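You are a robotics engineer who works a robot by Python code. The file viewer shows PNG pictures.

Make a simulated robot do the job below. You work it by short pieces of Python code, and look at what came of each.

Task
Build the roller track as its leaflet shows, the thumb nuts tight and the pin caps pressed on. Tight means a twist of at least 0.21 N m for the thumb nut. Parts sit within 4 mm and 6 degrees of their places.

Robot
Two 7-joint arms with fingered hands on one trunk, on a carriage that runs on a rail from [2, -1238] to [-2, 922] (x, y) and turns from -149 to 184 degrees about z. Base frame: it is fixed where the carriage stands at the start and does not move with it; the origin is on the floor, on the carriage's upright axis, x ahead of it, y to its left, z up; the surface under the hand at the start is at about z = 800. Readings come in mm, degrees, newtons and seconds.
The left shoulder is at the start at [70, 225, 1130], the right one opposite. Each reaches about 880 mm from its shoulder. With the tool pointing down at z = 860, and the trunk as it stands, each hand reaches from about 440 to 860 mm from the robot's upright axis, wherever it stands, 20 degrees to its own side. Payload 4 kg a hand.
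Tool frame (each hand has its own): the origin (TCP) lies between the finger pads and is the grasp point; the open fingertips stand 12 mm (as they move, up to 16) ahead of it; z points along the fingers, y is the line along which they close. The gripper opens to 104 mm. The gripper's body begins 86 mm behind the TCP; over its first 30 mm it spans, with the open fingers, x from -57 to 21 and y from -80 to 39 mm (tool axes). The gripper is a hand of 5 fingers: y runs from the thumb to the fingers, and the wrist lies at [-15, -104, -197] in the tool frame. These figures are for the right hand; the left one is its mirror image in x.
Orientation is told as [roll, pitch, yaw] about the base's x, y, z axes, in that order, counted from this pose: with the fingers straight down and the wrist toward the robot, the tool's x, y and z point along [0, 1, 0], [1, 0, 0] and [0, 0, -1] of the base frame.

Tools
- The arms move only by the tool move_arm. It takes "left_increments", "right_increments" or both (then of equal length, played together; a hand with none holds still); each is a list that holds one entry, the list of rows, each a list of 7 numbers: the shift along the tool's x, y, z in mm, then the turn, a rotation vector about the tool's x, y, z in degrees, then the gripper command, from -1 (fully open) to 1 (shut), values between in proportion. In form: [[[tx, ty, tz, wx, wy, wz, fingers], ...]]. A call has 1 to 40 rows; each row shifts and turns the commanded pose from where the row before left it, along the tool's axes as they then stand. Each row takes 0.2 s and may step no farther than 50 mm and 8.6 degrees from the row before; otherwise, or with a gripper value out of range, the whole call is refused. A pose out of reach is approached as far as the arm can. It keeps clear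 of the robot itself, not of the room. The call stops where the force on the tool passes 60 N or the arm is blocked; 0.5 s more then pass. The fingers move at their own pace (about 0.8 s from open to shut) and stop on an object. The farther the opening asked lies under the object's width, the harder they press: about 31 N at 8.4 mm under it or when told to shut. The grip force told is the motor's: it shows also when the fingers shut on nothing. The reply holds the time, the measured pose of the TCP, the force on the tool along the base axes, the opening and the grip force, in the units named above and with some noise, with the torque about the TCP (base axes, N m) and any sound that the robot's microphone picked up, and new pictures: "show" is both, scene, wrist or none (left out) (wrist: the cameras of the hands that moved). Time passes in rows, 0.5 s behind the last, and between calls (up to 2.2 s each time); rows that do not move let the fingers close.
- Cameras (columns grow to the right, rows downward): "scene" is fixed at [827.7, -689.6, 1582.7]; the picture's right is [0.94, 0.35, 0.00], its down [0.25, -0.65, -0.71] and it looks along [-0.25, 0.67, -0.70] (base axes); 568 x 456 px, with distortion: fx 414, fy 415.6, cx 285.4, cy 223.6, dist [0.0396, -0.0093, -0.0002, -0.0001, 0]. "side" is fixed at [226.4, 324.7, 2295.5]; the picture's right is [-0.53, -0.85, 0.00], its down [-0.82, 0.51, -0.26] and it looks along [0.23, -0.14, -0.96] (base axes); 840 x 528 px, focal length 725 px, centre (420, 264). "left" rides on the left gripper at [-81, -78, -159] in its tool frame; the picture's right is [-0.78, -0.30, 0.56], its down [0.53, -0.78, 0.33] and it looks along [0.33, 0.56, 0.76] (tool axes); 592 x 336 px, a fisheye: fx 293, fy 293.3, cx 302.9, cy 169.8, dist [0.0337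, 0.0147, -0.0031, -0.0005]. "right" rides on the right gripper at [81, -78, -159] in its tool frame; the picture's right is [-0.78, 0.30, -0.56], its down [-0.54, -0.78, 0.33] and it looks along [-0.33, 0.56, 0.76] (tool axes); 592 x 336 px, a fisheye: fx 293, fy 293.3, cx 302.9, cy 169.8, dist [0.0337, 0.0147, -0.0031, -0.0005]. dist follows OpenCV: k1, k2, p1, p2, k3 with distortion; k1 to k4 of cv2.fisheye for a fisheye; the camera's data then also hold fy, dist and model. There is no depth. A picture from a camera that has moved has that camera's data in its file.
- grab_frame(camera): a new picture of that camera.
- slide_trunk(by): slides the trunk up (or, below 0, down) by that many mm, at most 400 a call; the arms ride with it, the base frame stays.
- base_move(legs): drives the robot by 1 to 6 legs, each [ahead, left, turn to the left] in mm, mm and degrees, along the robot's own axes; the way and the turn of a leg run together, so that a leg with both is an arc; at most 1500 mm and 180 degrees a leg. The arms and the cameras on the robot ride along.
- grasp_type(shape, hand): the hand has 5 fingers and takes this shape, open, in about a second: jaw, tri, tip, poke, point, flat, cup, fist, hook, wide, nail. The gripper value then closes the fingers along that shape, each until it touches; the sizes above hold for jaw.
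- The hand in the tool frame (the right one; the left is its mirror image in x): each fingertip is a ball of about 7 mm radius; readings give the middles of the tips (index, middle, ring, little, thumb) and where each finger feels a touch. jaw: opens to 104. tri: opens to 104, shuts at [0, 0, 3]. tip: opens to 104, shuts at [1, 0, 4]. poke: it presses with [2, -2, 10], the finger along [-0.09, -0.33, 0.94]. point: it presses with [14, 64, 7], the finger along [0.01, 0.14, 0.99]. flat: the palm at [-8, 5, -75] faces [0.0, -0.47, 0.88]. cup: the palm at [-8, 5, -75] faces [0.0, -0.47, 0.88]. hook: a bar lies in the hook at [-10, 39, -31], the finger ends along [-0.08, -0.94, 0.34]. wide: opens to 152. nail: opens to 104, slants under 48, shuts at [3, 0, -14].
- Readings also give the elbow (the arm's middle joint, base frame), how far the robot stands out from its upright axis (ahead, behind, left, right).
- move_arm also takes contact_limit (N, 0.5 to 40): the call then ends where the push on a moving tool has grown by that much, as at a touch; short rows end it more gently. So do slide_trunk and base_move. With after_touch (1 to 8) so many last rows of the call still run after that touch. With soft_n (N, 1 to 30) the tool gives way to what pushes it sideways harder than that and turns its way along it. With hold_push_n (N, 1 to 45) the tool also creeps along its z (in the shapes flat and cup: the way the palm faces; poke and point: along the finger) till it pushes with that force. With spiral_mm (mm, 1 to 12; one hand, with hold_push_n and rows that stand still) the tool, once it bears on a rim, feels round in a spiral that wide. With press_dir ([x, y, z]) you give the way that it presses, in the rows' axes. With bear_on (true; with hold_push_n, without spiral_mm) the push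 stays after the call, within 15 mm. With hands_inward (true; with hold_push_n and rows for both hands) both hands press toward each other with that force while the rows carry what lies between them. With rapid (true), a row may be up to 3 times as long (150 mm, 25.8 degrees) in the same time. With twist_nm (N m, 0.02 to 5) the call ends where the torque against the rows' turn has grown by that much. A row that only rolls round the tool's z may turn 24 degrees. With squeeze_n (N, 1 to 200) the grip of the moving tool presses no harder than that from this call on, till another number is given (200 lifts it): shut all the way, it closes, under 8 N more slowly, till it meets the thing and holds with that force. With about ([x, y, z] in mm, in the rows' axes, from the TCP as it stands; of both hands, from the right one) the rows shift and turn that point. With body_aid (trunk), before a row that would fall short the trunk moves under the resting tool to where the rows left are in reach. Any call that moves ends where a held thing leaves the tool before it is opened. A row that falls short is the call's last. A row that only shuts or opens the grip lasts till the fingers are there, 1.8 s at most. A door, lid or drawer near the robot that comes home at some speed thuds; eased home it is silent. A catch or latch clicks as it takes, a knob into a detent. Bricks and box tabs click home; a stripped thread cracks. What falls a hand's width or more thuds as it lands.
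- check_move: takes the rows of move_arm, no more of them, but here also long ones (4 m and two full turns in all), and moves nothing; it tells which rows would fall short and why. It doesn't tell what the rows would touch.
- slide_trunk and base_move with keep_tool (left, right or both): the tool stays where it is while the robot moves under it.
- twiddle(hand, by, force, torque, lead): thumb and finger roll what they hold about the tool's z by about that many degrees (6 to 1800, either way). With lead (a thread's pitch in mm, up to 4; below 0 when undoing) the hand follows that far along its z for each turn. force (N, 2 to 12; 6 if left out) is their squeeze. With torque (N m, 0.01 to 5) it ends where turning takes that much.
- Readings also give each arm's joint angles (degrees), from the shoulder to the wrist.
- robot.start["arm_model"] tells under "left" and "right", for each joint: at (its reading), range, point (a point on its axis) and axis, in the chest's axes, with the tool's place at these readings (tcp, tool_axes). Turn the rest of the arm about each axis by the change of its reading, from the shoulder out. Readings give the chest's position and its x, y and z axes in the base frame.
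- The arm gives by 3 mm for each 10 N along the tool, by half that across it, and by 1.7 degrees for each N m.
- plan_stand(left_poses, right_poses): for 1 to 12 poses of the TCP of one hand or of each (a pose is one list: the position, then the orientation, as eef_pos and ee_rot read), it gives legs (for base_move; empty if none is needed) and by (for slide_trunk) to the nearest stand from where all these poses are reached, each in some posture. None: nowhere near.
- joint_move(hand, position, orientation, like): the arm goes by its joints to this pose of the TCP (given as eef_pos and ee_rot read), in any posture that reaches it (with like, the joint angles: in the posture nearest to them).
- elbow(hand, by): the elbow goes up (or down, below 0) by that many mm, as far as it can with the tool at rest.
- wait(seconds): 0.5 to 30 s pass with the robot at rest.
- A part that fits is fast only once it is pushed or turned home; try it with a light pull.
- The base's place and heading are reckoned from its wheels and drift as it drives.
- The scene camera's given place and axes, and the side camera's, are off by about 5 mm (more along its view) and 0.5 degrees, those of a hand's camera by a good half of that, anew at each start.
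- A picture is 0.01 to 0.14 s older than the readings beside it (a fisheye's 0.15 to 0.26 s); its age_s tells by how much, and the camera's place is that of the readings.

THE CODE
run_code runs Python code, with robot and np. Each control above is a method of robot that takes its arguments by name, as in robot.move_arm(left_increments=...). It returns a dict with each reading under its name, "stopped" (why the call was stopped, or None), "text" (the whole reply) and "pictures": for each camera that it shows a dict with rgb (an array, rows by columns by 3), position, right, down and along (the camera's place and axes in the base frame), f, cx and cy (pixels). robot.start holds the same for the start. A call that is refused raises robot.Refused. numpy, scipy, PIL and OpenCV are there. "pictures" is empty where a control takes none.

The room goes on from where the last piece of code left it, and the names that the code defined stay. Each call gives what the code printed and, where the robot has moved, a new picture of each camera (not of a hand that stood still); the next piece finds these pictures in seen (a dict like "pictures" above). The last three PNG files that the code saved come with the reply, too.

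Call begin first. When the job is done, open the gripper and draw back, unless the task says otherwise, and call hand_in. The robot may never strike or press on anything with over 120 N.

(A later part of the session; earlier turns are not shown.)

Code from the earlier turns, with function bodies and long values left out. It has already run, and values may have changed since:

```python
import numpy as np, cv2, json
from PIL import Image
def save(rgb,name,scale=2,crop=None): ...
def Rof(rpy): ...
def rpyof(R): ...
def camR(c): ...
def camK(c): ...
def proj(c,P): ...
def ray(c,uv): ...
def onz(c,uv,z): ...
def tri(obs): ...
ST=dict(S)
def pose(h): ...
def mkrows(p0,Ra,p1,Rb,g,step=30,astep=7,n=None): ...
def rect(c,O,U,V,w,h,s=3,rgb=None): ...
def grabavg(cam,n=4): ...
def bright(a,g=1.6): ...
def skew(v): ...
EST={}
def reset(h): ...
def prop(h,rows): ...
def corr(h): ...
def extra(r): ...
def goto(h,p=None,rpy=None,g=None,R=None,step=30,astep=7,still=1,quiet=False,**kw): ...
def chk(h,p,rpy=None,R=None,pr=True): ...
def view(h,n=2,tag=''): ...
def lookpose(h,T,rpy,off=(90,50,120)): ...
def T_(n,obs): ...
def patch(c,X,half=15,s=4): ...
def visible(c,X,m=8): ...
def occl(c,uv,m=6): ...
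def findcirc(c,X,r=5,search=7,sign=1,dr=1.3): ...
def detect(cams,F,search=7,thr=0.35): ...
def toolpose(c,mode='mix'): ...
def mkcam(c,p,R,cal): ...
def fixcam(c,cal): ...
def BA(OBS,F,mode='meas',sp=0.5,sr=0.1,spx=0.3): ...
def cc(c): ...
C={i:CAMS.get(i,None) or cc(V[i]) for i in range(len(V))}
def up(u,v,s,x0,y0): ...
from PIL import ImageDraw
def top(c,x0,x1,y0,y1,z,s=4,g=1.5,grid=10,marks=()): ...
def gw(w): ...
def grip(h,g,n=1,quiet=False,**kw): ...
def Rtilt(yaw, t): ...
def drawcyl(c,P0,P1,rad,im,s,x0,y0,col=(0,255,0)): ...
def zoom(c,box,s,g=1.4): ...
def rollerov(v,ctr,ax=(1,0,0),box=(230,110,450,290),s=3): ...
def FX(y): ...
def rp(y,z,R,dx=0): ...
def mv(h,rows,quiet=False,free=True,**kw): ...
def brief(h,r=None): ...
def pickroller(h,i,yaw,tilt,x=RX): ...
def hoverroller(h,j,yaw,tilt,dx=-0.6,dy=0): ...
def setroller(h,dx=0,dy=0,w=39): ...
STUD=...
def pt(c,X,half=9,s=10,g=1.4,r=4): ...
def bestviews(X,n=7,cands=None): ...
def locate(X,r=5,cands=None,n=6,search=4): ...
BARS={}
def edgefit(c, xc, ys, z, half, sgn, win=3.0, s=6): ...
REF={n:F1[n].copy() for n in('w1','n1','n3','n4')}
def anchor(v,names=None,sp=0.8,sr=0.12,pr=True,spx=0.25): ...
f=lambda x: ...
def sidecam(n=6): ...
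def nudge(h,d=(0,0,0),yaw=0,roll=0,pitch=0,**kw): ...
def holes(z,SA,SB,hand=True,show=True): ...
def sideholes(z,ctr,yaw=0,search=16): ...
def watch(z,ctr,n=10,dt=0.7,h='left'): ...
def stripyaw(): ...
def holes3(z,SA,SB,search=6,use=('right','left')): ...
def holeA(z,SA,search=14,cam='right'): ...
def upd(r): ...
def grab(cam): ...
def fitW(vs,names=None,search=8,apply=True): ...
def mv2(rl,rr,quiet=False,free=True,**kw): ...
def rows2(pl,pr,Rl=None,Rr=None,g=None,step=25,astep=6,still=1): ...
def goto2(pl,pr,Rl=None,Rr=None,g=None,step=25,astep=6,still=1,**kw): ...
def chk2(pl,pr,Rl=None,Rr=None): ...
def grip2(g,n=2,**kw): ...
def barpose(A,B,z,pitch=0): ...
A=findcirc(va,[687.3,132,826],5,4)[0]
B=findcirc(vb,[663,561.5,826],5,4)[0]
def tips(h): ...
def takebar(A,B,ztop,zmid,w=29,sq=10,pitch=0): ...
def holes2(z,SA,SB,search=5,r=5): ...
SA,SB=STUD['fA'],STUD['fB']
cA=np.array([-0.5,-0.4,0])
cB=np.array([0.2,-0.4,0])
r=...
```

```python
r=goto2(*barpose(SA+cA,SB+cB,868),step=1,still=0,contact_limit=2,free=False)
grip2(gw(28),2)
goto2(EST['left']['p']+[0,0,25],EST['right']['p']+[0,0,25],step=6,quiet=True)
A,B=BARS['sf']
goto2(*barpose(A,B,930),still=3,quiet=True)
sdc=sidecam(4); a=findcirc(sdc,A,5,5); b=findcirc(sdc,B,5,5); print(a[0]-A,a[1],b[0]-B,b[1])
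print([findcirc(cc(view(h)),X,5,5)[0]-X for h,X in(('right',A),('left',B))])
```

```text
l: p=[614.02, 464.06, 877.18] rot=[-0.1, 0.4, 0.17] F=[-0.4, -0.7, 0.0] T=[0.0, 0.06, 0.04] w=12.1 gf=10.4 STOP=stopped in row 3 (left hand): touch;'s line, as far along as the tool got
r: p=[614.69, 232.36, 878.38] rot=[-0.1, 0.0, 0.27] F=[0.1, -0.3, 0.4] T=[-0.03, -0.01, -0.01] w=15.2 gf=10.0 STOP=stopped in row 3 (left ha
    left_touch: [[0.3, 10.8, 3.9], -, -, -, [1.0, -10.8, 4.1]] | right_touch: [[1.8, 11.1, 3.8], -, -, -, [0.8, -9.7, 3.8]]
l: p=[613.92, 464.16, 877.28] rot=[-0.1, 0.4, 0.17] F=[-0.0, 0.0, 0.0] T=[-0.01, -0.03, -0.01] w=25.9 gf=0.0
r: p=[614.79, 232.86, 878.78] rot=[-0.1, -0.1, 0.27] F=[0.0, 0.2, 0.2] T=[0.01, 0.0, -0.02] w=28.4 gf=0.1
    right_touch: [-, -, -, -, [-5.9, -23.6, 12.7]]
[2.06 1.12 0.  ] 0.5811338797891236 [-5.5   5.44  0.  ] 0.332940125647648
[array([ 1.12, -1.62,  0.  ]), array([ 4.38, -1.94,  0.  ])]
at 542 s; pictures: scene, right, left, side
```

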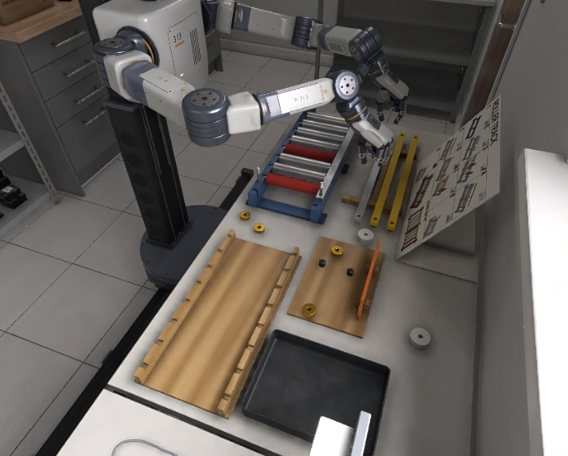

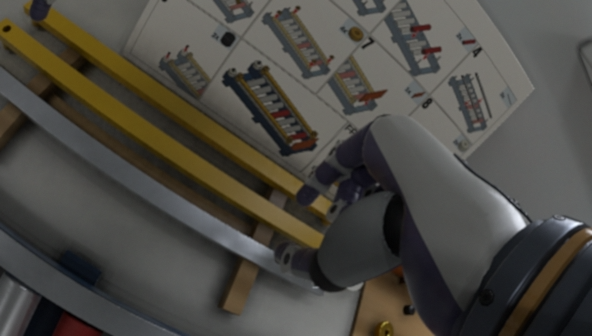

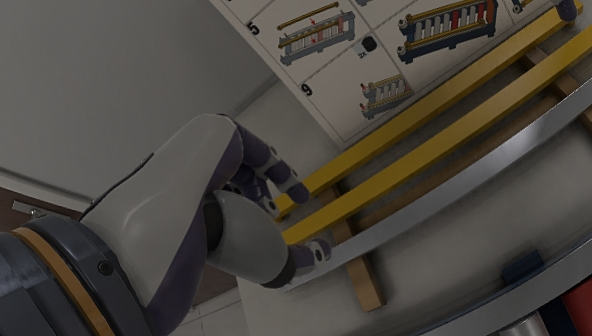

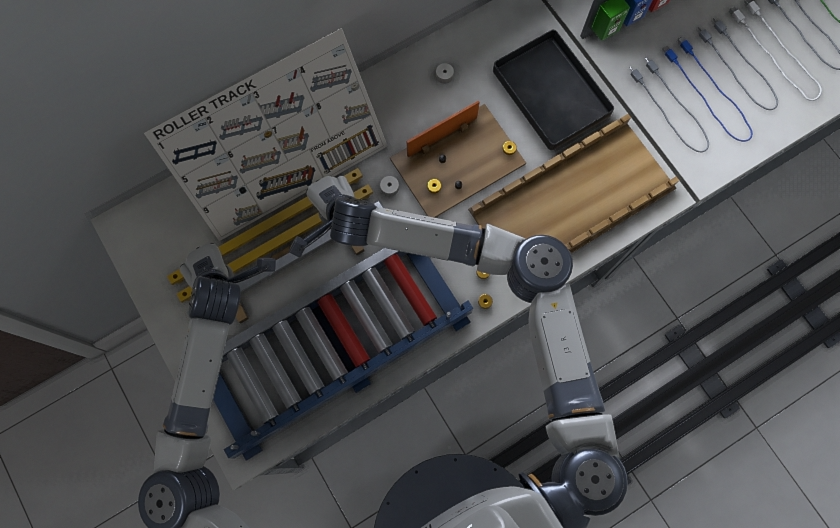

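```python
for n in('sfA','sfB'): REF.pop(n,None)
if takebar(A,B,826,823):
    goto2(*barpose(A,B,938),step=15,still=0,quiet=True)
    SA,SB=STUD['nA'],STUD['nB']
    goto2(*barpose(SA,SB,938),step=15,still=1,quiet=True)
    goto2(*barpose(SA,SB,917),step=6,still=3)
    res=holes2(920,SA,SB)
```

```text
([-0.2, 22.2, 4.0], [0.0, -23.5, 2.2]) ([-0.2, 22.6, 3.1], [0.5, -22.1, 2.9])
l: p=[722.02, 464.5, 825.78] rot=[0.1, 0.0, 0.17] F=[0.2, -0.1, -0.5] T=[0.0, 0.02, 0.03] w=30.8 gf=0.1
r: p=[722.49, 230.4, 825.48] rot=[-0.1, -0.1, 0.27] F=[-0.3, 0.0, 0.2] T=[-0.01, -0.02, 0.04] w=27.4 gf=0.1
    
l: p=[722.12, 464.8, 825.58] rot=[0.1, 0.0, 0.27] F=[0.0, -0.1, 0.0] T=[0.01, 0.0, 0.01] w=14.6 gf=10.2
r: p=[722.79, 230.3, 825.18] rot=[-0.1, -0.1, 0.27] F=[0.0, -0.0, 0.3] T=[-0.02, -0.01, -0.05] w=14.1 gf=10.2
    left_touch: [[-0.8, 8.8, 3.9], -, -, -, [-0.2, -10.9, 3.3]] | right_touch: [[1.6, 8.3, 4.3], -, -, -, [-0.3, -13.1, 2.9]]
([-1.5, 12.8, 4.0], [-0.3, -17.1, 3.2]) ([0.4, 13.7, 3.9], [-0.9, -17.1, 2.4])
l: p=[722.51, 463.5, 866.58] rot=[0.0, 0.0, 0.27] F=[-0.3, -0.6, -0.8] T=[0.0, 0.02, 0.02] w=14.6 gf=10.1
r: p=[722.59, 232.9, 866.68] rot=[-0.1, -0.1, 0.17] F=[0.3, 0.7, -0.9] T=[0.0, 0.0, 0.01] w=14.0 gf=10.1
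    left_touch: [[-0.7, 8.6, 3.8], -, -, -, [-0.2, -10.8, 2.5]] | right_touch: [[1.4, 7.6, 4.4], -, -, -, [-0.9, -11.6, 2.9]]
([-1.5, 12.8, 4.0], [-0.3, -17.1, 3.2]) ([0.4, 13.7, 3.9], [-0.9, -17.1, 2.4])
l: p=[433.71, 463.26, 920.88] rot=[0.0, 0.0, 0.17] F=[0.4, -2.5, -0.9] T=[-0.01, 0.01, 0.04] w=13.4 gf=9.8
r: p=[434.39, 231.16, 921.38] rot=[-0.2, 0.3, 0.17] F=[0.1, 1.6, -1.2] T=[0.05, -0.01, -0.01] w=13.9 gf=9.8
    left_touch: [[-0.2, 8.4, 3.6], -, -, -, [-0.1, -10.9, 2.5]] | right_touch: [[0.7, 7.9, 4.1], -, -, -, [2.2, -12.6, 2.6]]
B side [-1.12  1.25] 0.9 | wrist [-0.19  1.19] 0.99 | tri [-0.74  1.03  0.24] [0.4, 0.4]
A side [-2.88  0.88] 1.03 | wrist [-2.56 -1.69] 0.79 | tri [-3.5   1.15  2.48] [0.3, 0.3]
at 558 s; pictures: scene, right, left, side, a.png
```

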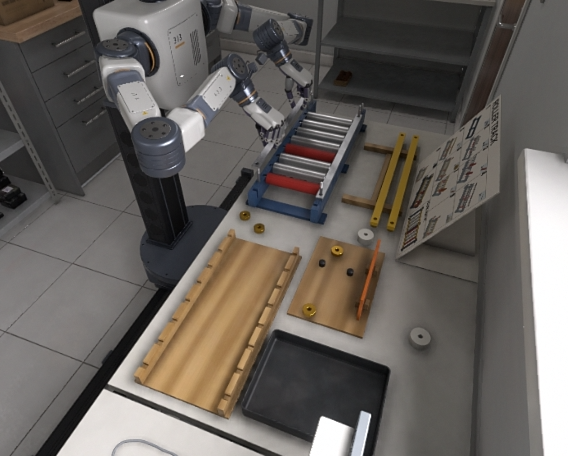

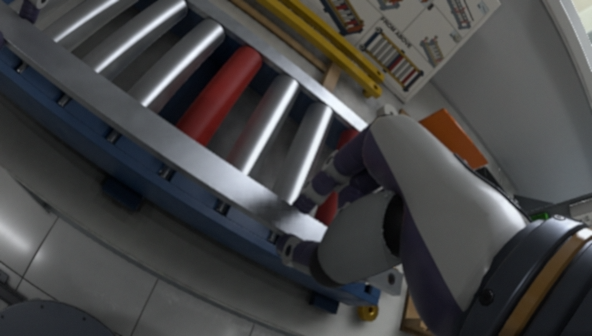

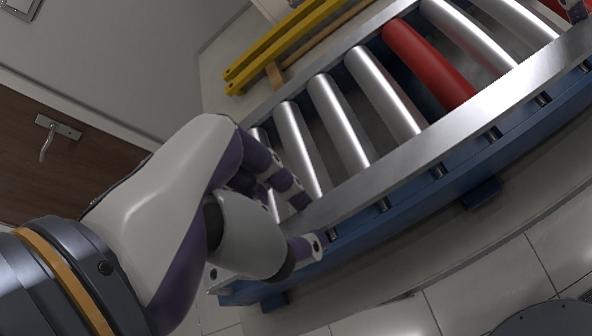

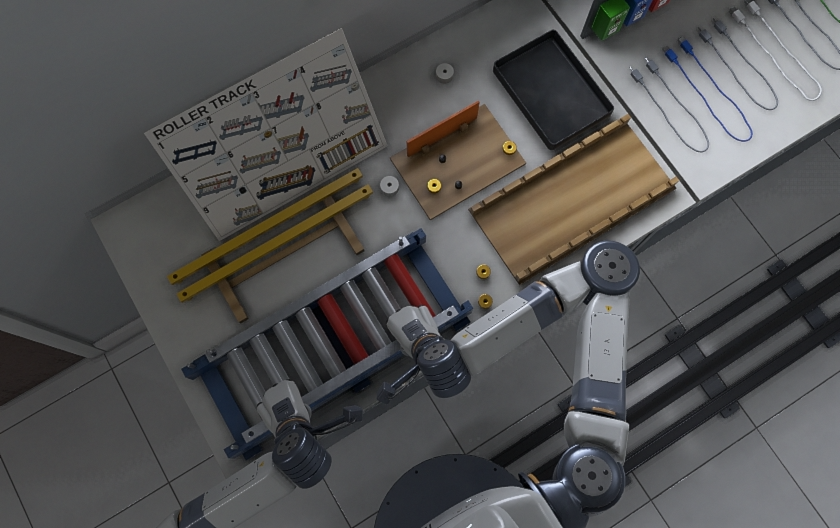

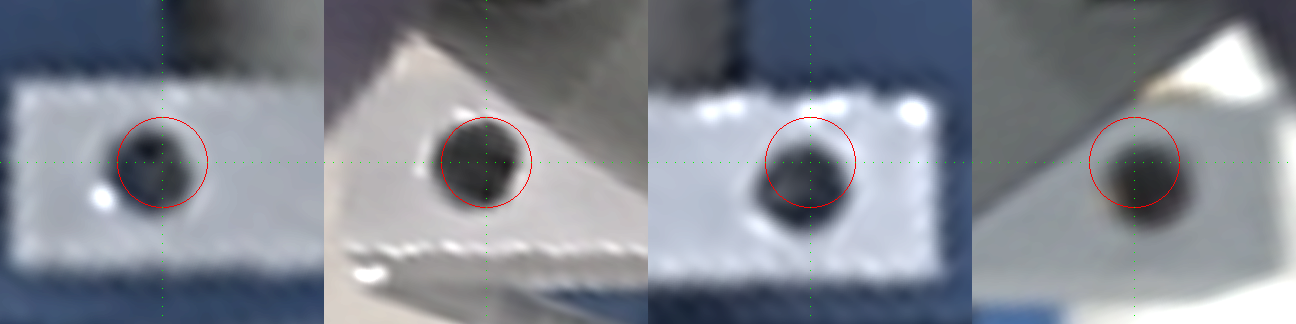

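```python
cA=np.array([3.1,-1.0,0]); cB=np.array([0.8,-1.0,0])
goto2(*barpose(SA+cA,SB+cB,914),still=3,free=False)
res=holes2(917.5,SA,SB)
```

```text
l: p=[433.81, 462.76, 917.68] rot=[0.0, 0.0, 0.27] F=[0.1, -2.3, -1.0] T=[0.0, 0.0, -0.01] w=13.4 gf=10.0
r: p=[435.79, 230.46, 917.48] rot=[-0.2, 0.3, 0.17] F=[-0.3, 2.1, -0.9] T=[0.08, 0.01, 0.0] w=13.6 gf=10.6
    left_touch: [[-0.4, 9.8, 4.3], -, -, -, [0.0, -10.2, 2.7]] | right_touch: [[-0.4, 8.8, 4.4], -, -, -, [1.0, -10.9, 3.2]]
B side [-0.69  0.  ] 0.87 | wrist [-0.81 -0.31] 0.99 | tri [-0.66  0.01 -0.29] [0.0, 0.0]
A side [ 0.81 -0.06] 1.01 | wrist [-0.12 -1.06] 0.77 | tri [ 0.13 -0.15  0.7 ] [0.6, 0.6]
at 559 s; pictures: scene, right, left, side, a.png
```

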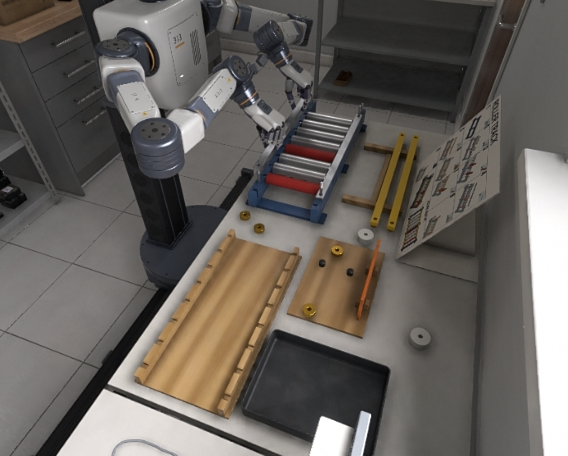

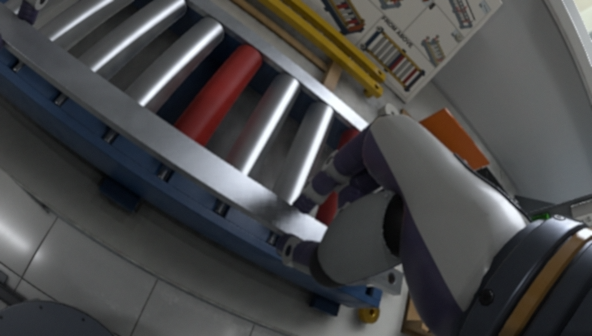

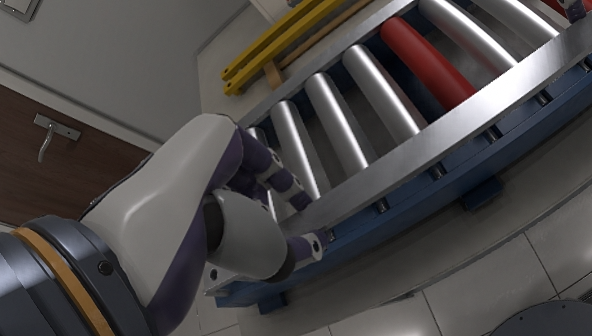

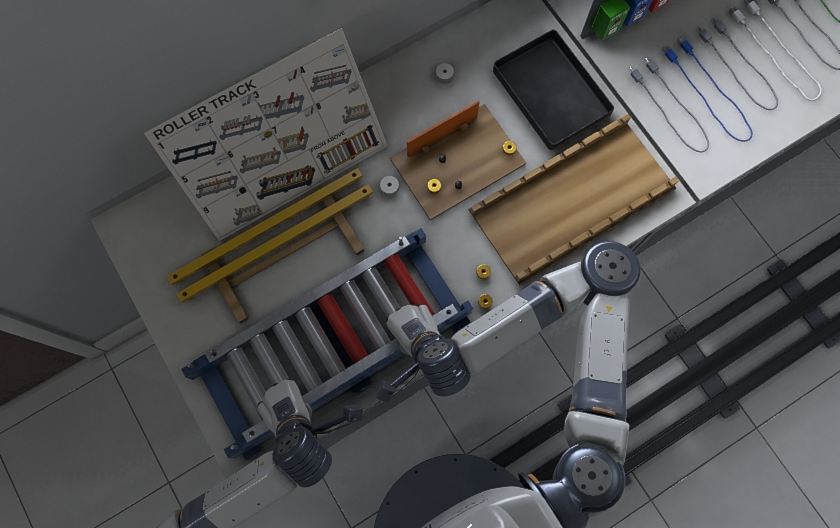

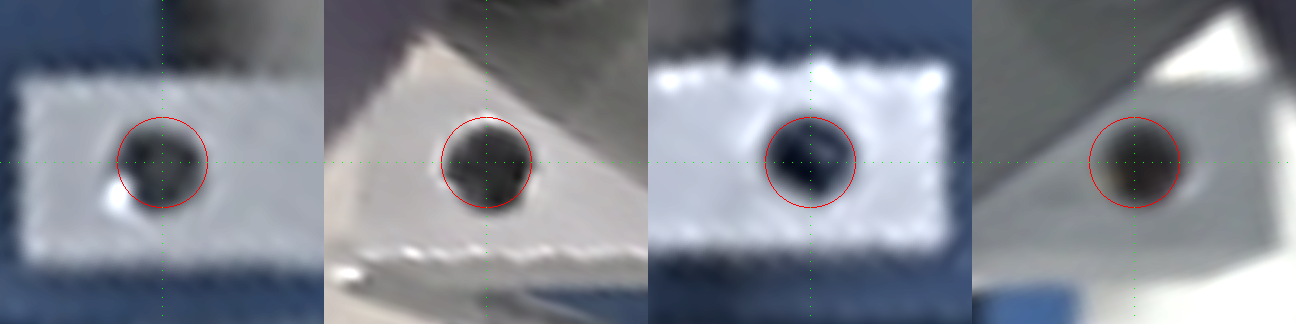

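```python
cA+=[-0.3,0,0]; cB+=[0.5,0,0]
r=goto2(*barpose(SA+cA,SB+cB,913),still=1,quiet=True,free=False)
r=goto2(*barpose(SA+cA,SB+cB,900),step=1.0,still=2,contact_limit=3,free=False)
if not r['stopped']:
    r=goto2(*barpose(SA+cA,SB+cB,868),step=1.5,still=0,contact_limit=2.5,free=False)
    if r['left_eef_pos'][2]<885:
        grip2(gw(27),2)
        goto2(EST['left']['p']+[0,0,25],EST['right']['p']+[0,0,25],step=6,quiet=True)
        goto2([520,500,980],[520,200,980],still=1,quiet=True)
        goto2([640,600,980],[700,20,935],Rr=Rof([0,-25,50]),still=3)
        v=view('right',3); save(bright(v['rgb'],1.5),'a.png',4,(0,0,330,260))
```

```text
l: p=[436.21, 463.56, 904.18] rot=[0.0, 0.0, 0.17] F=[-0.5, -0.2, -1.0] T=[0.0, 0.01, 0.0] w=14.7 gf=9.8
r: p=[436.29, 231.26, 903.98] rot=[-0.2, 0.3, 0.07] F=[-0.1, 0.2, -1.1] T=[0.04, -0.01, 0.0] w=13.0 gf=10.3
    left_touch: [[-0.3, 8.2, 4.3], -, -, -, [-0.3, -9.7, 2.3]] | right_touch: [[2.5, 9.5, 3.5], -, -, -, [1.9, -11.2, 2.9]]
l: p=[435.01, 463.66, 877.68] rot=[0.0, 0.0, 0.27] F=[0.6, 0.1, -1.2] T=[-0.01, -0.04, 0.04] w=16.1 gf=9.8 STOP=stopped in row 20 (right hand): touch;'s line, as far along as the tool got
r: p=[435.99, 232.26, 877.88] rot=[-0.2, 0.2, 0.17] F=[0.3, 1.0, 0.3] T=[0.03, -0.02, 0.04] w=13.0 gf=9.7 STOP=stopped in row 20 (right hand
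    left_touch: [[-0.9, 9.3, 3.5], -, -, -, [-0.8, -10.9, 2.8]] | right_touch: [[0.2, 9.7, 4.8], -, -, -, [-0.2, -10.3, 2.4]]
l: p=[435.01, 463.66, 878.18] rot=[0.0, 0.0, 0.17] F=[-0.1, 0.2, -0.4] T=[0.02, 0.0, -0.01] w=27.6 gf=0.0
r: p=[435.99, 232.16, 877.78] rot=[-0.2, 0.2, 0.17] F=[-0.2, 0.4, 0.2] T=[-0.02, 0.01, 0.03] w=29.6 gf=0.1
    
l: p=[638.89, 598.15, 979.38] rot=[0.1, 0.0, 0.17] F=[0.2, -0.1, -0.3] T=[-0.01, -0.01, -0.02] w=27.6 gf=0.1
r: p=[698.68, 19.32, 934.08] rot=[0.1, -25.0, 50.07] F=[-0.4, -0.2, 0.0] T=[0.01, 0.03, 0.0] w=29.4 gf=0.0
at 575 s; pictures: scene, right, left, side, a.png
```

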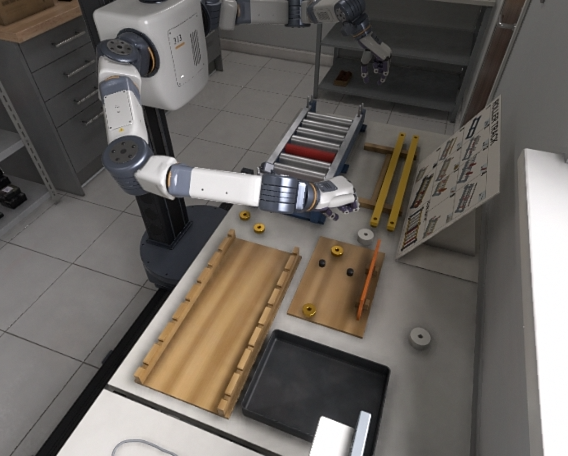

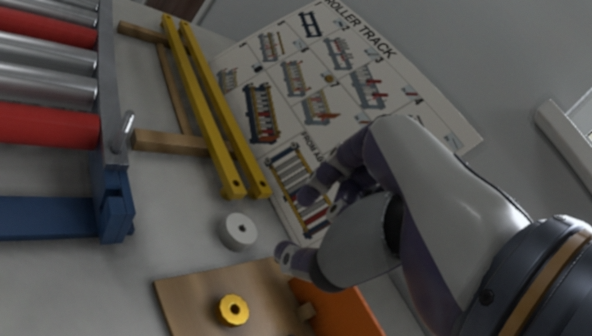

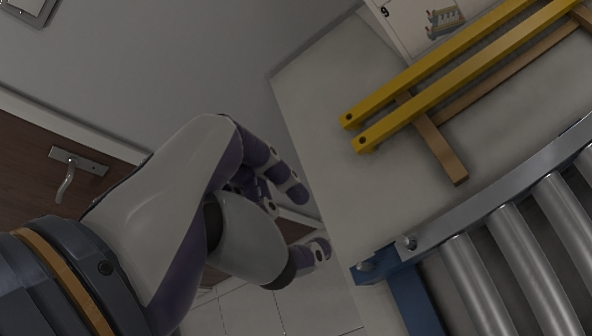

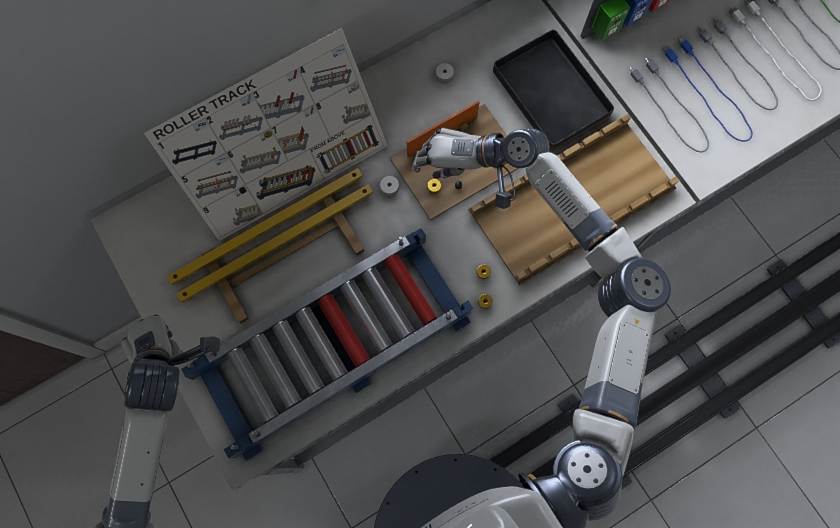

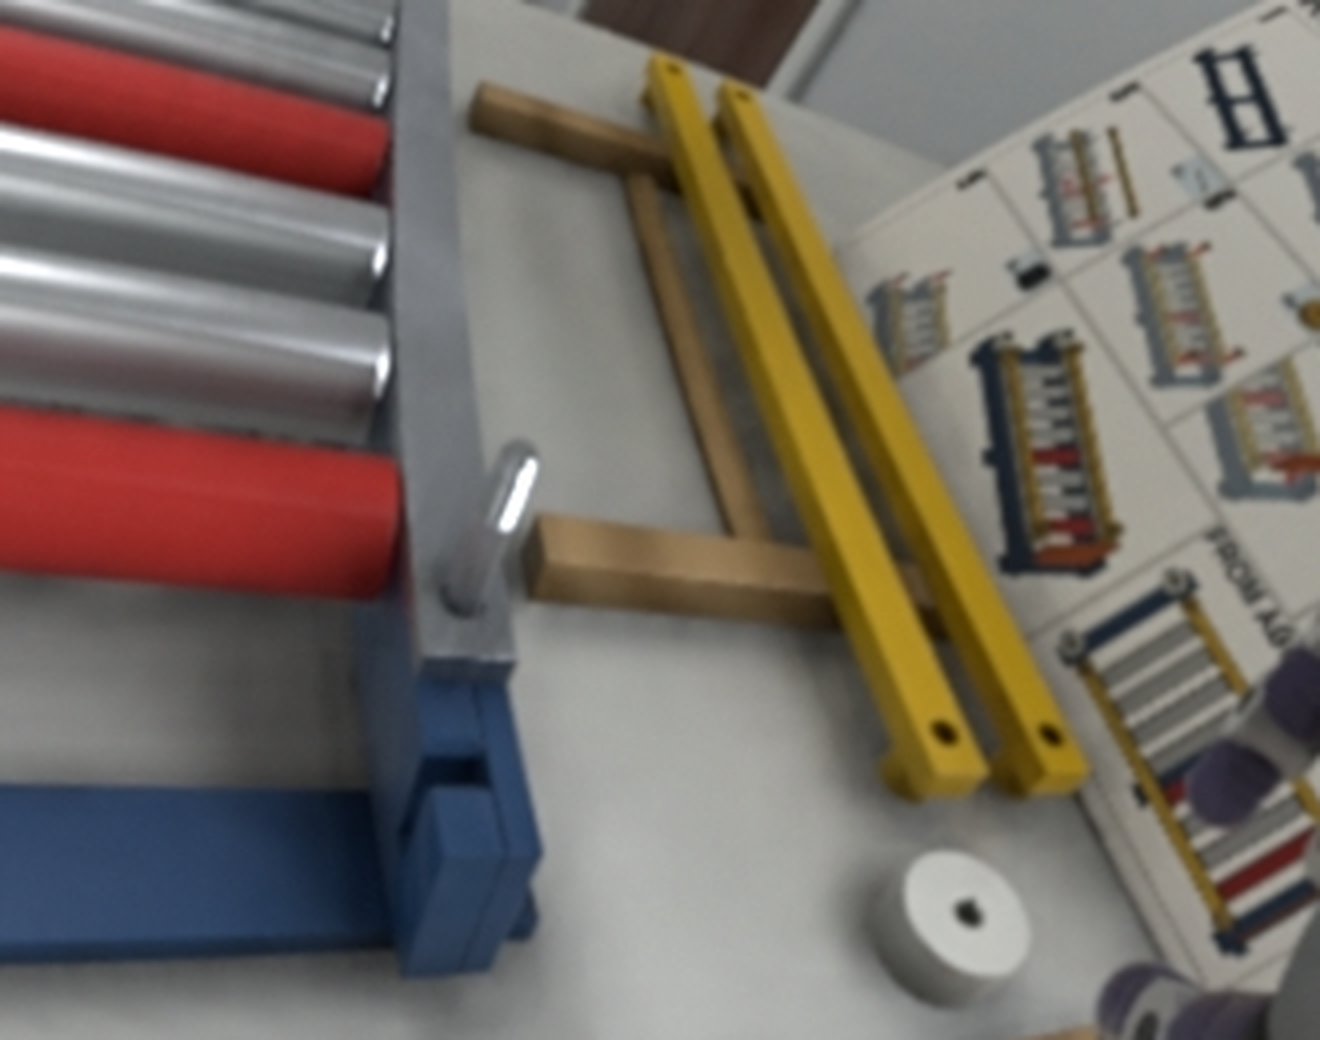

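```python
def vert(c,O,U,w,z0,z1,s=8,g=1.5):
    im=Image.fromarray(bright(rect(c,np.array([O[0],O[1],z1],float),np.array(U,float),np.array([0,0,-1.]),w,z1-z0,s),g)); d=ImageDraw.Draw(im)
    for z in range(int(np.ceil(z0/5)*5),int(z1),5):
        d.text((1,(z1-z)*s-5),str(z),fill=(255,0,0))
        for u in range(0,int(w),5): d.point([(u*s,(z1-z)*s),(u*s+1,(z1-z)*s),(u*s-1,(z1-z)*s)],fill=(0,255,0))
    return np.array(im)
ca=anchor(v,pr=False)
save(np.vstack([np.hstack([vert(c,[x,160],[0,-1,0],50,790,840) for c in (C[11],C[0],ca)]) for x in(757.6,760)]),'a.png',1)
```

```text
at 575 s; pictures: a.png
```

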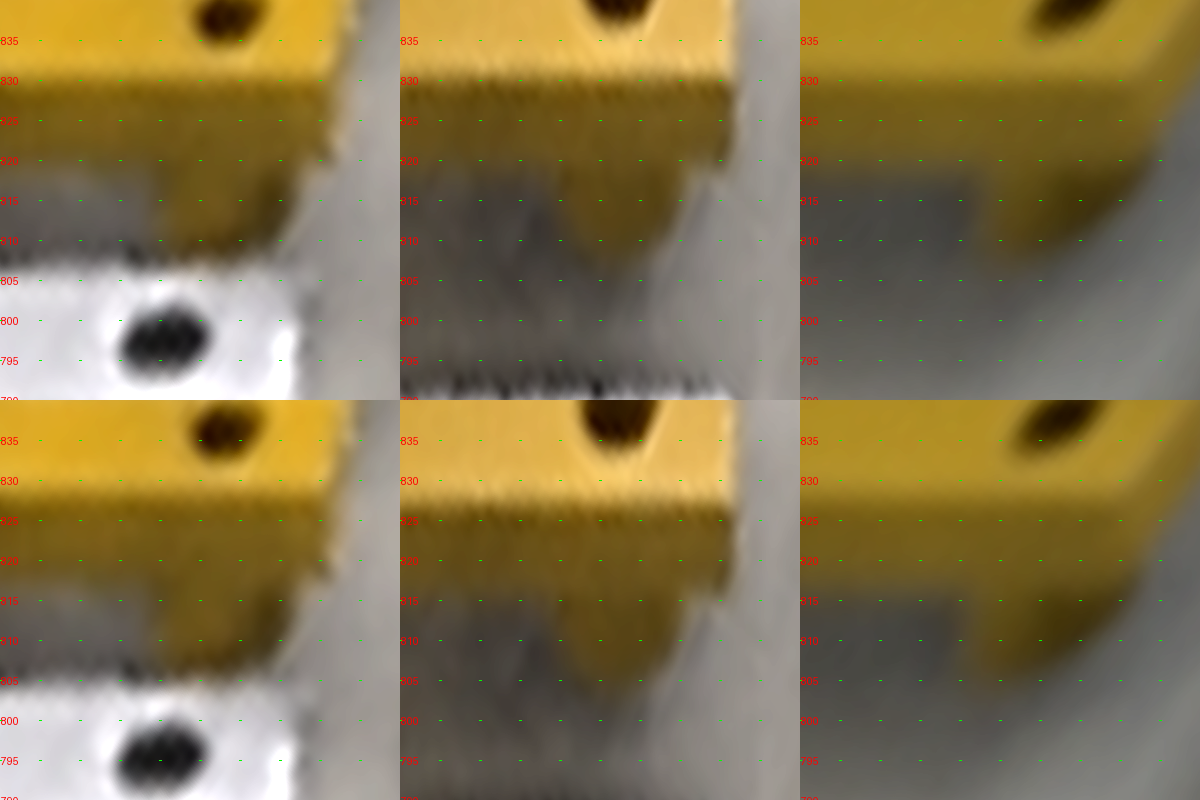

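```python
goto2([640,560,980],[640,150,980],Rr=Rof([0,0,0]),still=2,quiet=True)
A,B=BARS['yn']
for n in('ynA','ynB'): REF.pop(n,None)
goto2(*barpose(A,B,940),still=2,quiet=True)
if takebar(A,B,830.5,824.5,w=28):
    goto2(*barpose(A,B,950),step=15,still=0,quiet=True)
    SA,SB=STUD['fA'],STUD['fB']
    goto2(*barpose(SA,SB,950),step=15,still=1,quiet=True)
    goto2(*barpose(SA,SB,933),step=6,still=3)
    res=holes2(939,SA,SB)
```

```text
([1.0, 20.1, 3.7], [-0.2, -21.0, 2.6]) ([1.1, 17.4, 2.4], [0.1, -17.7, 2.3])
l: p=[766.62, 464.38, 825.78] rot=[0.0, 0.0, 0.17] F=[0.1, -0.3, 0.2] T=[-0.05, 0.0, 0.0] w=24.6 gf=0.0
r: p=[766.99, 231.48, 828.08] rot=[-0.1, 0.0, -0.03] F=[-0.3, 0.4, -0.4] T=[0.0, -0.03, -0.03] w=29.6 gf=0.0
    
l: p=[766.82, 464.48, 825.58] rot=[0.0, 0.0, 0.17] F=[-0.1, -0.2, 0.0] T=[-0.02, -0.02, 0.02] w=14.3 gf=10.1
r: p=[767.09, 231.68, 828.18] rot=[-0.1, 0.0, -0.03] F=[0.0, 0.1, 0.1] T=[0.0, 0.0, 0.01] w=17.0 gf=10.0
    left_touch: [[-0.4, 9.8, 4.7], -, -, -, [0.0, -9.8, 3.4]] | right_touch: [[-0.1, 10.9, 3.6], -, -, -, [0.4, -9.3, 3.1]]
([-0.8, 14.0, 3.8], [0.3, -16.3, 3.1]) ([-0.8, 15.3, 3.2], [-0.1, -14.6, 3.7])
l: p=[766.71, 463.48, 867.48] rot=[0.0, 0.0, 0.17] F=[0.0, 0.6, -0.5] T=[0.02, 0.02, 0.0] w=14.6 gf=9.9
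r: p=[766.49, 232.98, 867.88] rot=[-0.1, 0.0, -0.03] F=[0.0, -0.2, -0.8] T=[0.02, 0.0, -0.01] w=16.9 gf=10.0
    left_touch: [[-0.3, 9.9, 3.5], -, -, -, [0.3, -8.8, 3.0]] | right_touch: [[0.7, 11.1, 3.3], -, -, -, [0.3, -9.1, 2.7]]
([-0.8, 14.0, 3.8], [-0.1, -15.1, 3.8]) ([-0.3, 15.8, 4.1], [-0.1, -14.6, 3.7])
l: p=[613.21, 462.96, 935.58] rot=[0.0, 0.0, 0.17] F=[0.0, 0.2, -0.7] T=[0.0, -0.03, -0.03] w=16.0 gf=10.2
r: p=[614.99, 230.56, 935.58] rot=[-0.1, 0.0, -0.03] F=[0.1, -0.3, -0.5] T=[0.04, 0.0, -0.01] w=17.0 gf=9.6
    left_touch: [[-0.2, 10.1, 4.2], -, -, -, [-0.8, -10.1, 2.6]] | right_touch: [[0.2, 10.8, 2.8], -, -, -, [-0.1, -9.3, 3.4]]
B side [-1.94  0.5 ] 0.87 | wrist [-0.75  2.56] 1.14 | tri [-2.22  0.02  2.15] [0.4, 0.4]
A side [ 0.81 -0.31] 0.91 | wrist [ 1.06 -0.5 ] 0.96 | tri [ 0.85 -0.27  0.2 ] [0.1, 0.1]
at 594 s; pictures: scene, right, left, side, a.png
```

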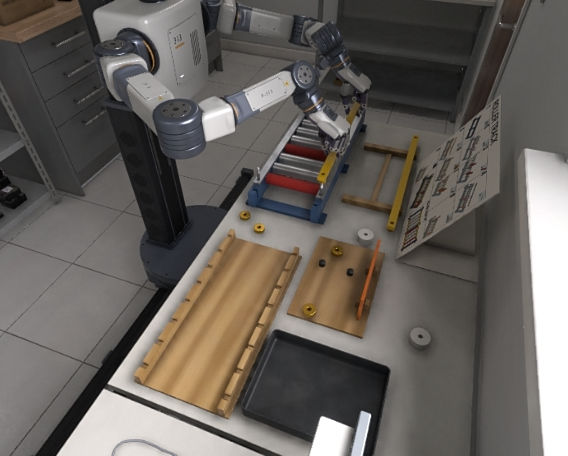

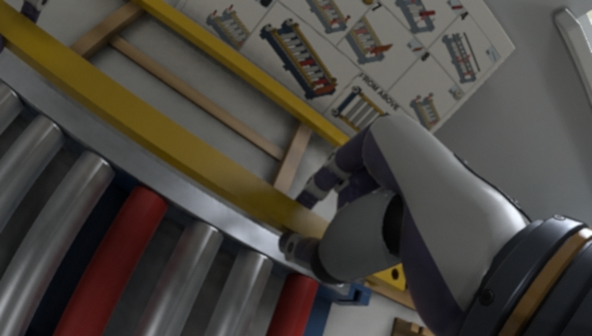

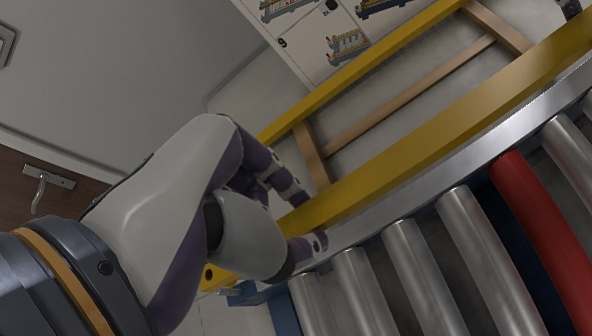

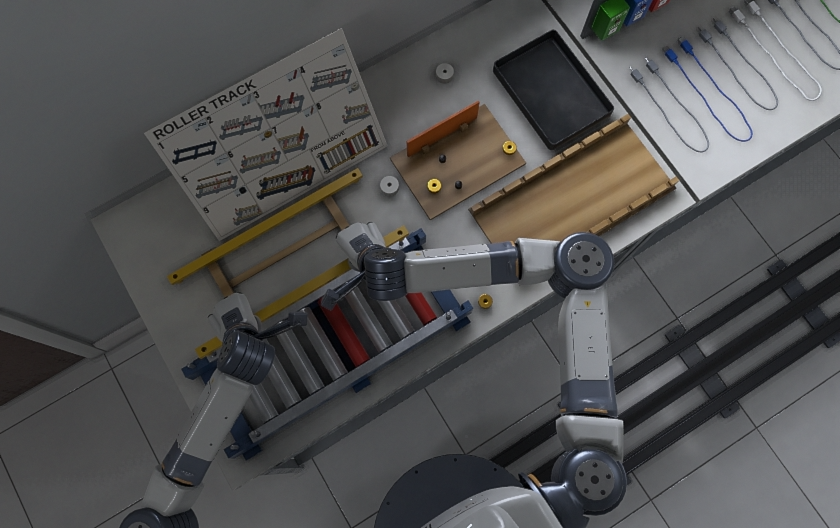

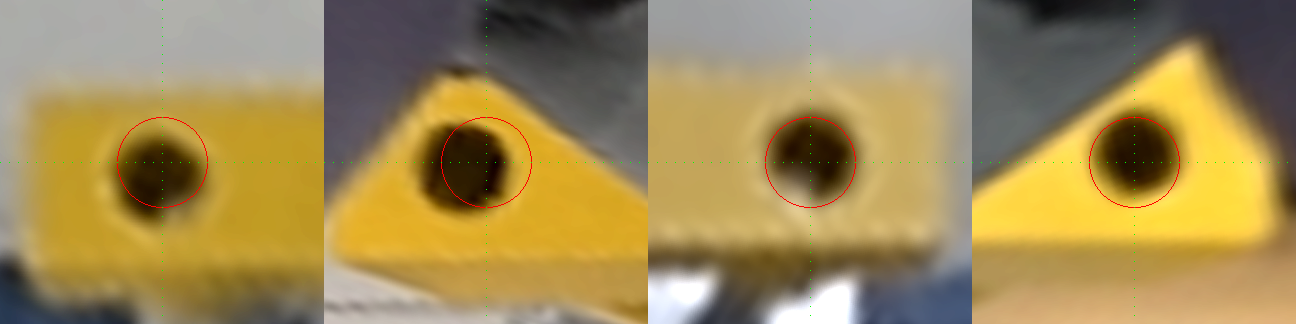

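```python
def setbar(SA,SB,cA,cB,zh,zend,ztop_off,zok,w=28):
    cA=np.array([*cA,0.]); cB=np.array([*cB,0.])
    for k in range(3):
        goto2(*barpose(SA+cA,SB+cB,zh),still=3,free=False,quiet=True)
        res=holes2(zh+ztop_off,SA,SB)
        if max(np.abs(res['A']).max(),np.abs(res['B']).max())<0.9: break
        if max(np.abs(res['A']).max(),np.abs(res['B']).max())>4: return False
        dy=(res['A'][1]+res['B'][1])/2; cA[:2]-=0.8*np.array([res['A'][0],dy]); cB[:2]-=0.8*np.array([res['B'][0],dy])
    else: return False
    r=goto2(*barpose(SA+cA,SB+cB,zend),step=1.2,still=0,contact_limit=3,free=False)
    z=(r['left_eef_pos'][2],r['right_eef_pos'][2]); print(z)
    if max(z)>zok: return False
    grip2(gw(w),2)
    goto2(EST['left']['p']+[0,0,25],EST['right']['p']+[0,0,25],step=6,quiet=True); goto2(EST['left']['p']+[0,0,40],EST['right']['p']+[0,0,40],quiet=True)
    return True
ok=setbar(SA,SB,(-0.8,0.1),(2.1,0.1),931.5,884,6.5,895); print(ok)
```

```text
B side [0.38 0.56] 0.86 | wrist [0.81 3.44] 1.14 | tri [-0.59  0.03  2.93] [0.1, 0.1]
A side [ 0.5  -0.25] 0.89 | wrist [-0.19  1.  ] 0.95 | tri [ 0.67 -0.47 -1.27] [0.2, 0.2]
l: p=[613.92, 463.76, 889.68] rot=[0.0, -0.1, -0.33] F=[0.5, -0.1, -1.5] T=[0.0, 0.0, 0.0] w=16.1 gf=9.9 STOP=stopped in row 40 (right hand): touch;'s line, as far along as the tool got
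r: p=[615.29, 231.56, 889.68] rot=[-0.1, 0.0, -0.13] F=[0.6, 0.9, 0.8] T=[-0.03, -0.04, -0.01] w=17.0 gf=10.5 STOP=stopped in row 40 (right 
    left_touch: [[-0.6, 9.8, 4.8], -, -, -, [-0.8, -9.9, 2.8]] | right_touch: [[0.0, 11.4, 4.0], -, -, -, [-2.3, -9.3, 3.1]]
(889.68, 889.68)
l: p=[613.92, 463.76, 890.18] rot=[0.0, -0.1, -0.33] F=[0.0, -0.0, -0.4] T=[-0.03, 0.01, 0.01] w=27.2 gf=0.0
r: p=[615.29, 231.56, 889.58] rot=[-0.1, 0.0, -0.03] F=[-0.1, 0.1, 0.3] T=[-0.01, 0.0, 0.0] w=28.2 gf=0.0
    
True
at 607 s; pictures: scene, right, left, side, a.png
```

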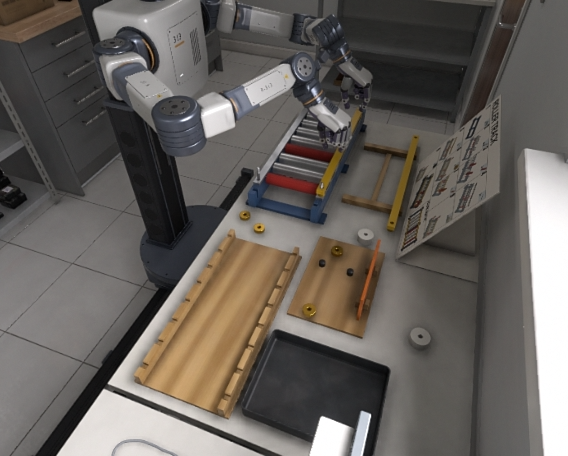

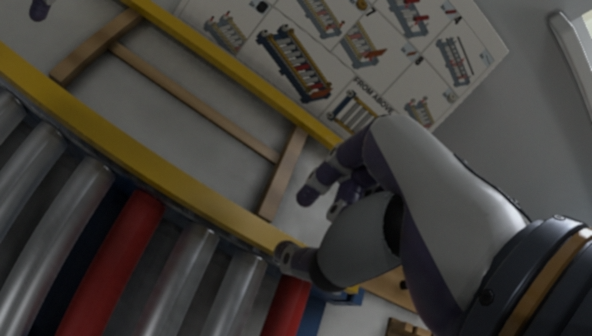

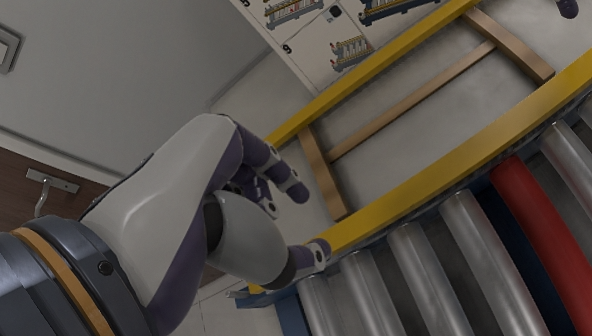

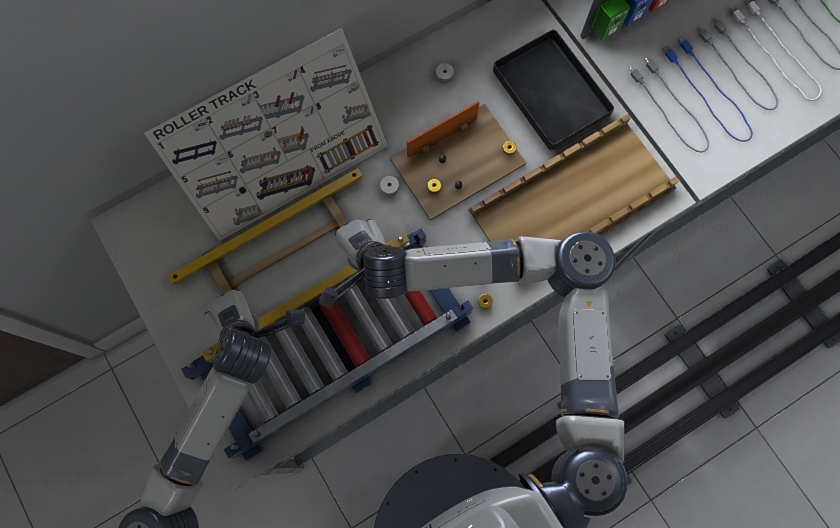

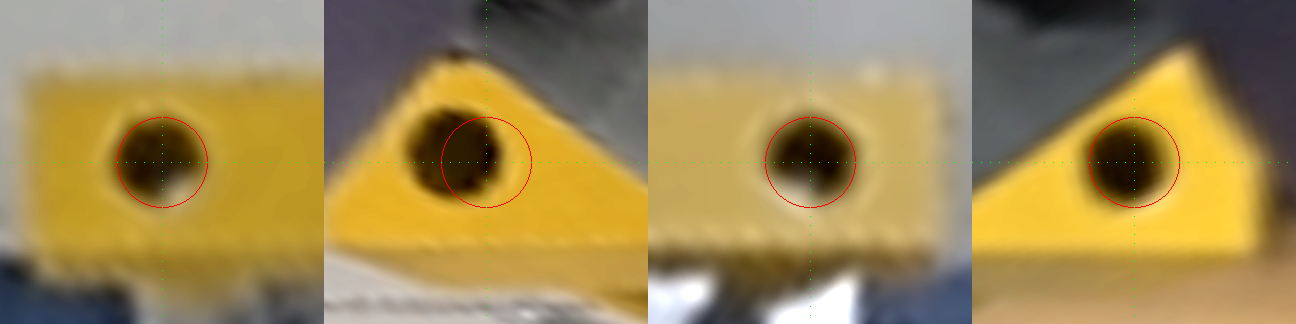

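```python
A,B=BARS['yf']
for n in('yfA','yfB'): REF.pop(n,None)
goto2(*barpose(A,B,950,-5),still=2,quiet=True)
if takebar(A,B,830.5,824.5,w=29,pitch=-5):
    goto2(*barpose(A,B,955,-5),step=15,still=0,quiet=True)
    SA,SB=STUD['nA'],STUD['nB']
    print(chk2(*barpose(SA,SB,955,-5)),chk2(*barpose(SA,SB,885,-5)))
    goto2(*barpose(SA,SB,955,-5),step=15,still=1,quiet=True)
    goto2(*barpose(SA,SB,934,-5),step=6,still=3)
    res=holes2(940,SA,SB)
```

```text
([0.1, 21.1, 4.1], [0.1, -21.3, 2.9]) ([-0.1, 22.0, 3.2], [-0.4, -22.9, 3.5])
l: p=[811.02, 464.06, 827.08] rot=[0.0, -4.9, 0.27] F=[-0.0, 0.5, 0.4] T=[-0.02, -0.02, -0.02] w=27.5 gf=0.0
r: p=[810.49, 231.86, 827.08] rot=[-0.1, -5.1, 0.27] F=[0.3, 0.6, -0.2] T=[0.03, -0.01, 0.01] w=26.6 gf=0.1
    
l: p=[811.02, 463.66, 827.18] rot=[0.0, -4.9, 0.27] F=[0.0, -0.2, 0.1] T=[-0.02, -0.02, -0.02] w=14.0 gf=9.9
r: p=[810.69, 231.76, 826.78] rot=[-0.1, -5.1, 0.17] F=[-0.0, 0.0, -0.0] T=[0.0, 0.0, 0.05] w=15.9 gf=9.8
    left_touch: [[-1.0, 10.2, 3.9], -, -, -, [0.2, -9.5, 3.0]] | right_touch: [[0.5, 11.2, 3.2], -, -, -, [0.2, -9.4, 2.6]]
([-0.1, 14.1, 3.9], [-0.1, -14.8, 2.6]) ([0.0, 15.7, 4.1], [0.6, -13.7, 2.9])
l: p=[811.62, 465.56, 866.98] rot=[0.0, -4.9, 0.27] F=[-0.2, 0.2, -0.6] T=[0.03, 0.03, -0.02] w=13.9 gf=9.9
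r: p=[810.19, 232.46, 866.68] rot=[0.0, -5.1, 0.17] F=[0.1, -0.5, -1.3] T=[-0.01, 0.03, -0.01] w=15.9 gf=10.5
    left_touch: [[-0.6, 10.3, 4.3], -, -, -, [-0.1, -9.4, 3.3]] | right_touch: [[0.7, 10.6, 2.8], -, -, -, [0.8, -8.6, 3.2]]
([-0.1, 14.1, 3.9], [-0.1, -14.8, 2.6]) ([0.0, 15.7, 4.1], [0.6, -13.7, 2.9])
True True
l: p=[434.51, 463.36, 937.68] rot=[0.0, -4.9, 0.27] F=[-0.1, 0.6, -0.7] T=[-0.01, 0.02, 0.02] w=13.9 gf=9.9
r: p=[435.39, 231.66, 938.98] rot=[-0.1, -5.1, 0.17] F=[0.0, -0.4, -0.6] T=[-0.02, 0.0, 0.0] w=15.8 gf=9.8
    left_touch: [[-0.5, 9.4, 4.8], -, -, -, [0.0, -10.3, 3.2]] | right_touch: [[-0.1, 11.4, 3.1], -, -, -, [-0.9, -8.4, 3.2]]
B side [-0.69  0.56] 0.84 | wrist [0.88 2.19] 1.16 | tri [-0.63  0.05  1.86] [0.4, 0.4]
A side [ 2.94 -0.44] 0.87 | wrist [ 3.5 -4. ] 1.0 | tri [ 2.02 -0.19  3.02] [0.5, 0.5]
at 629 s; pictures: scene, right, left, side, a.png
```

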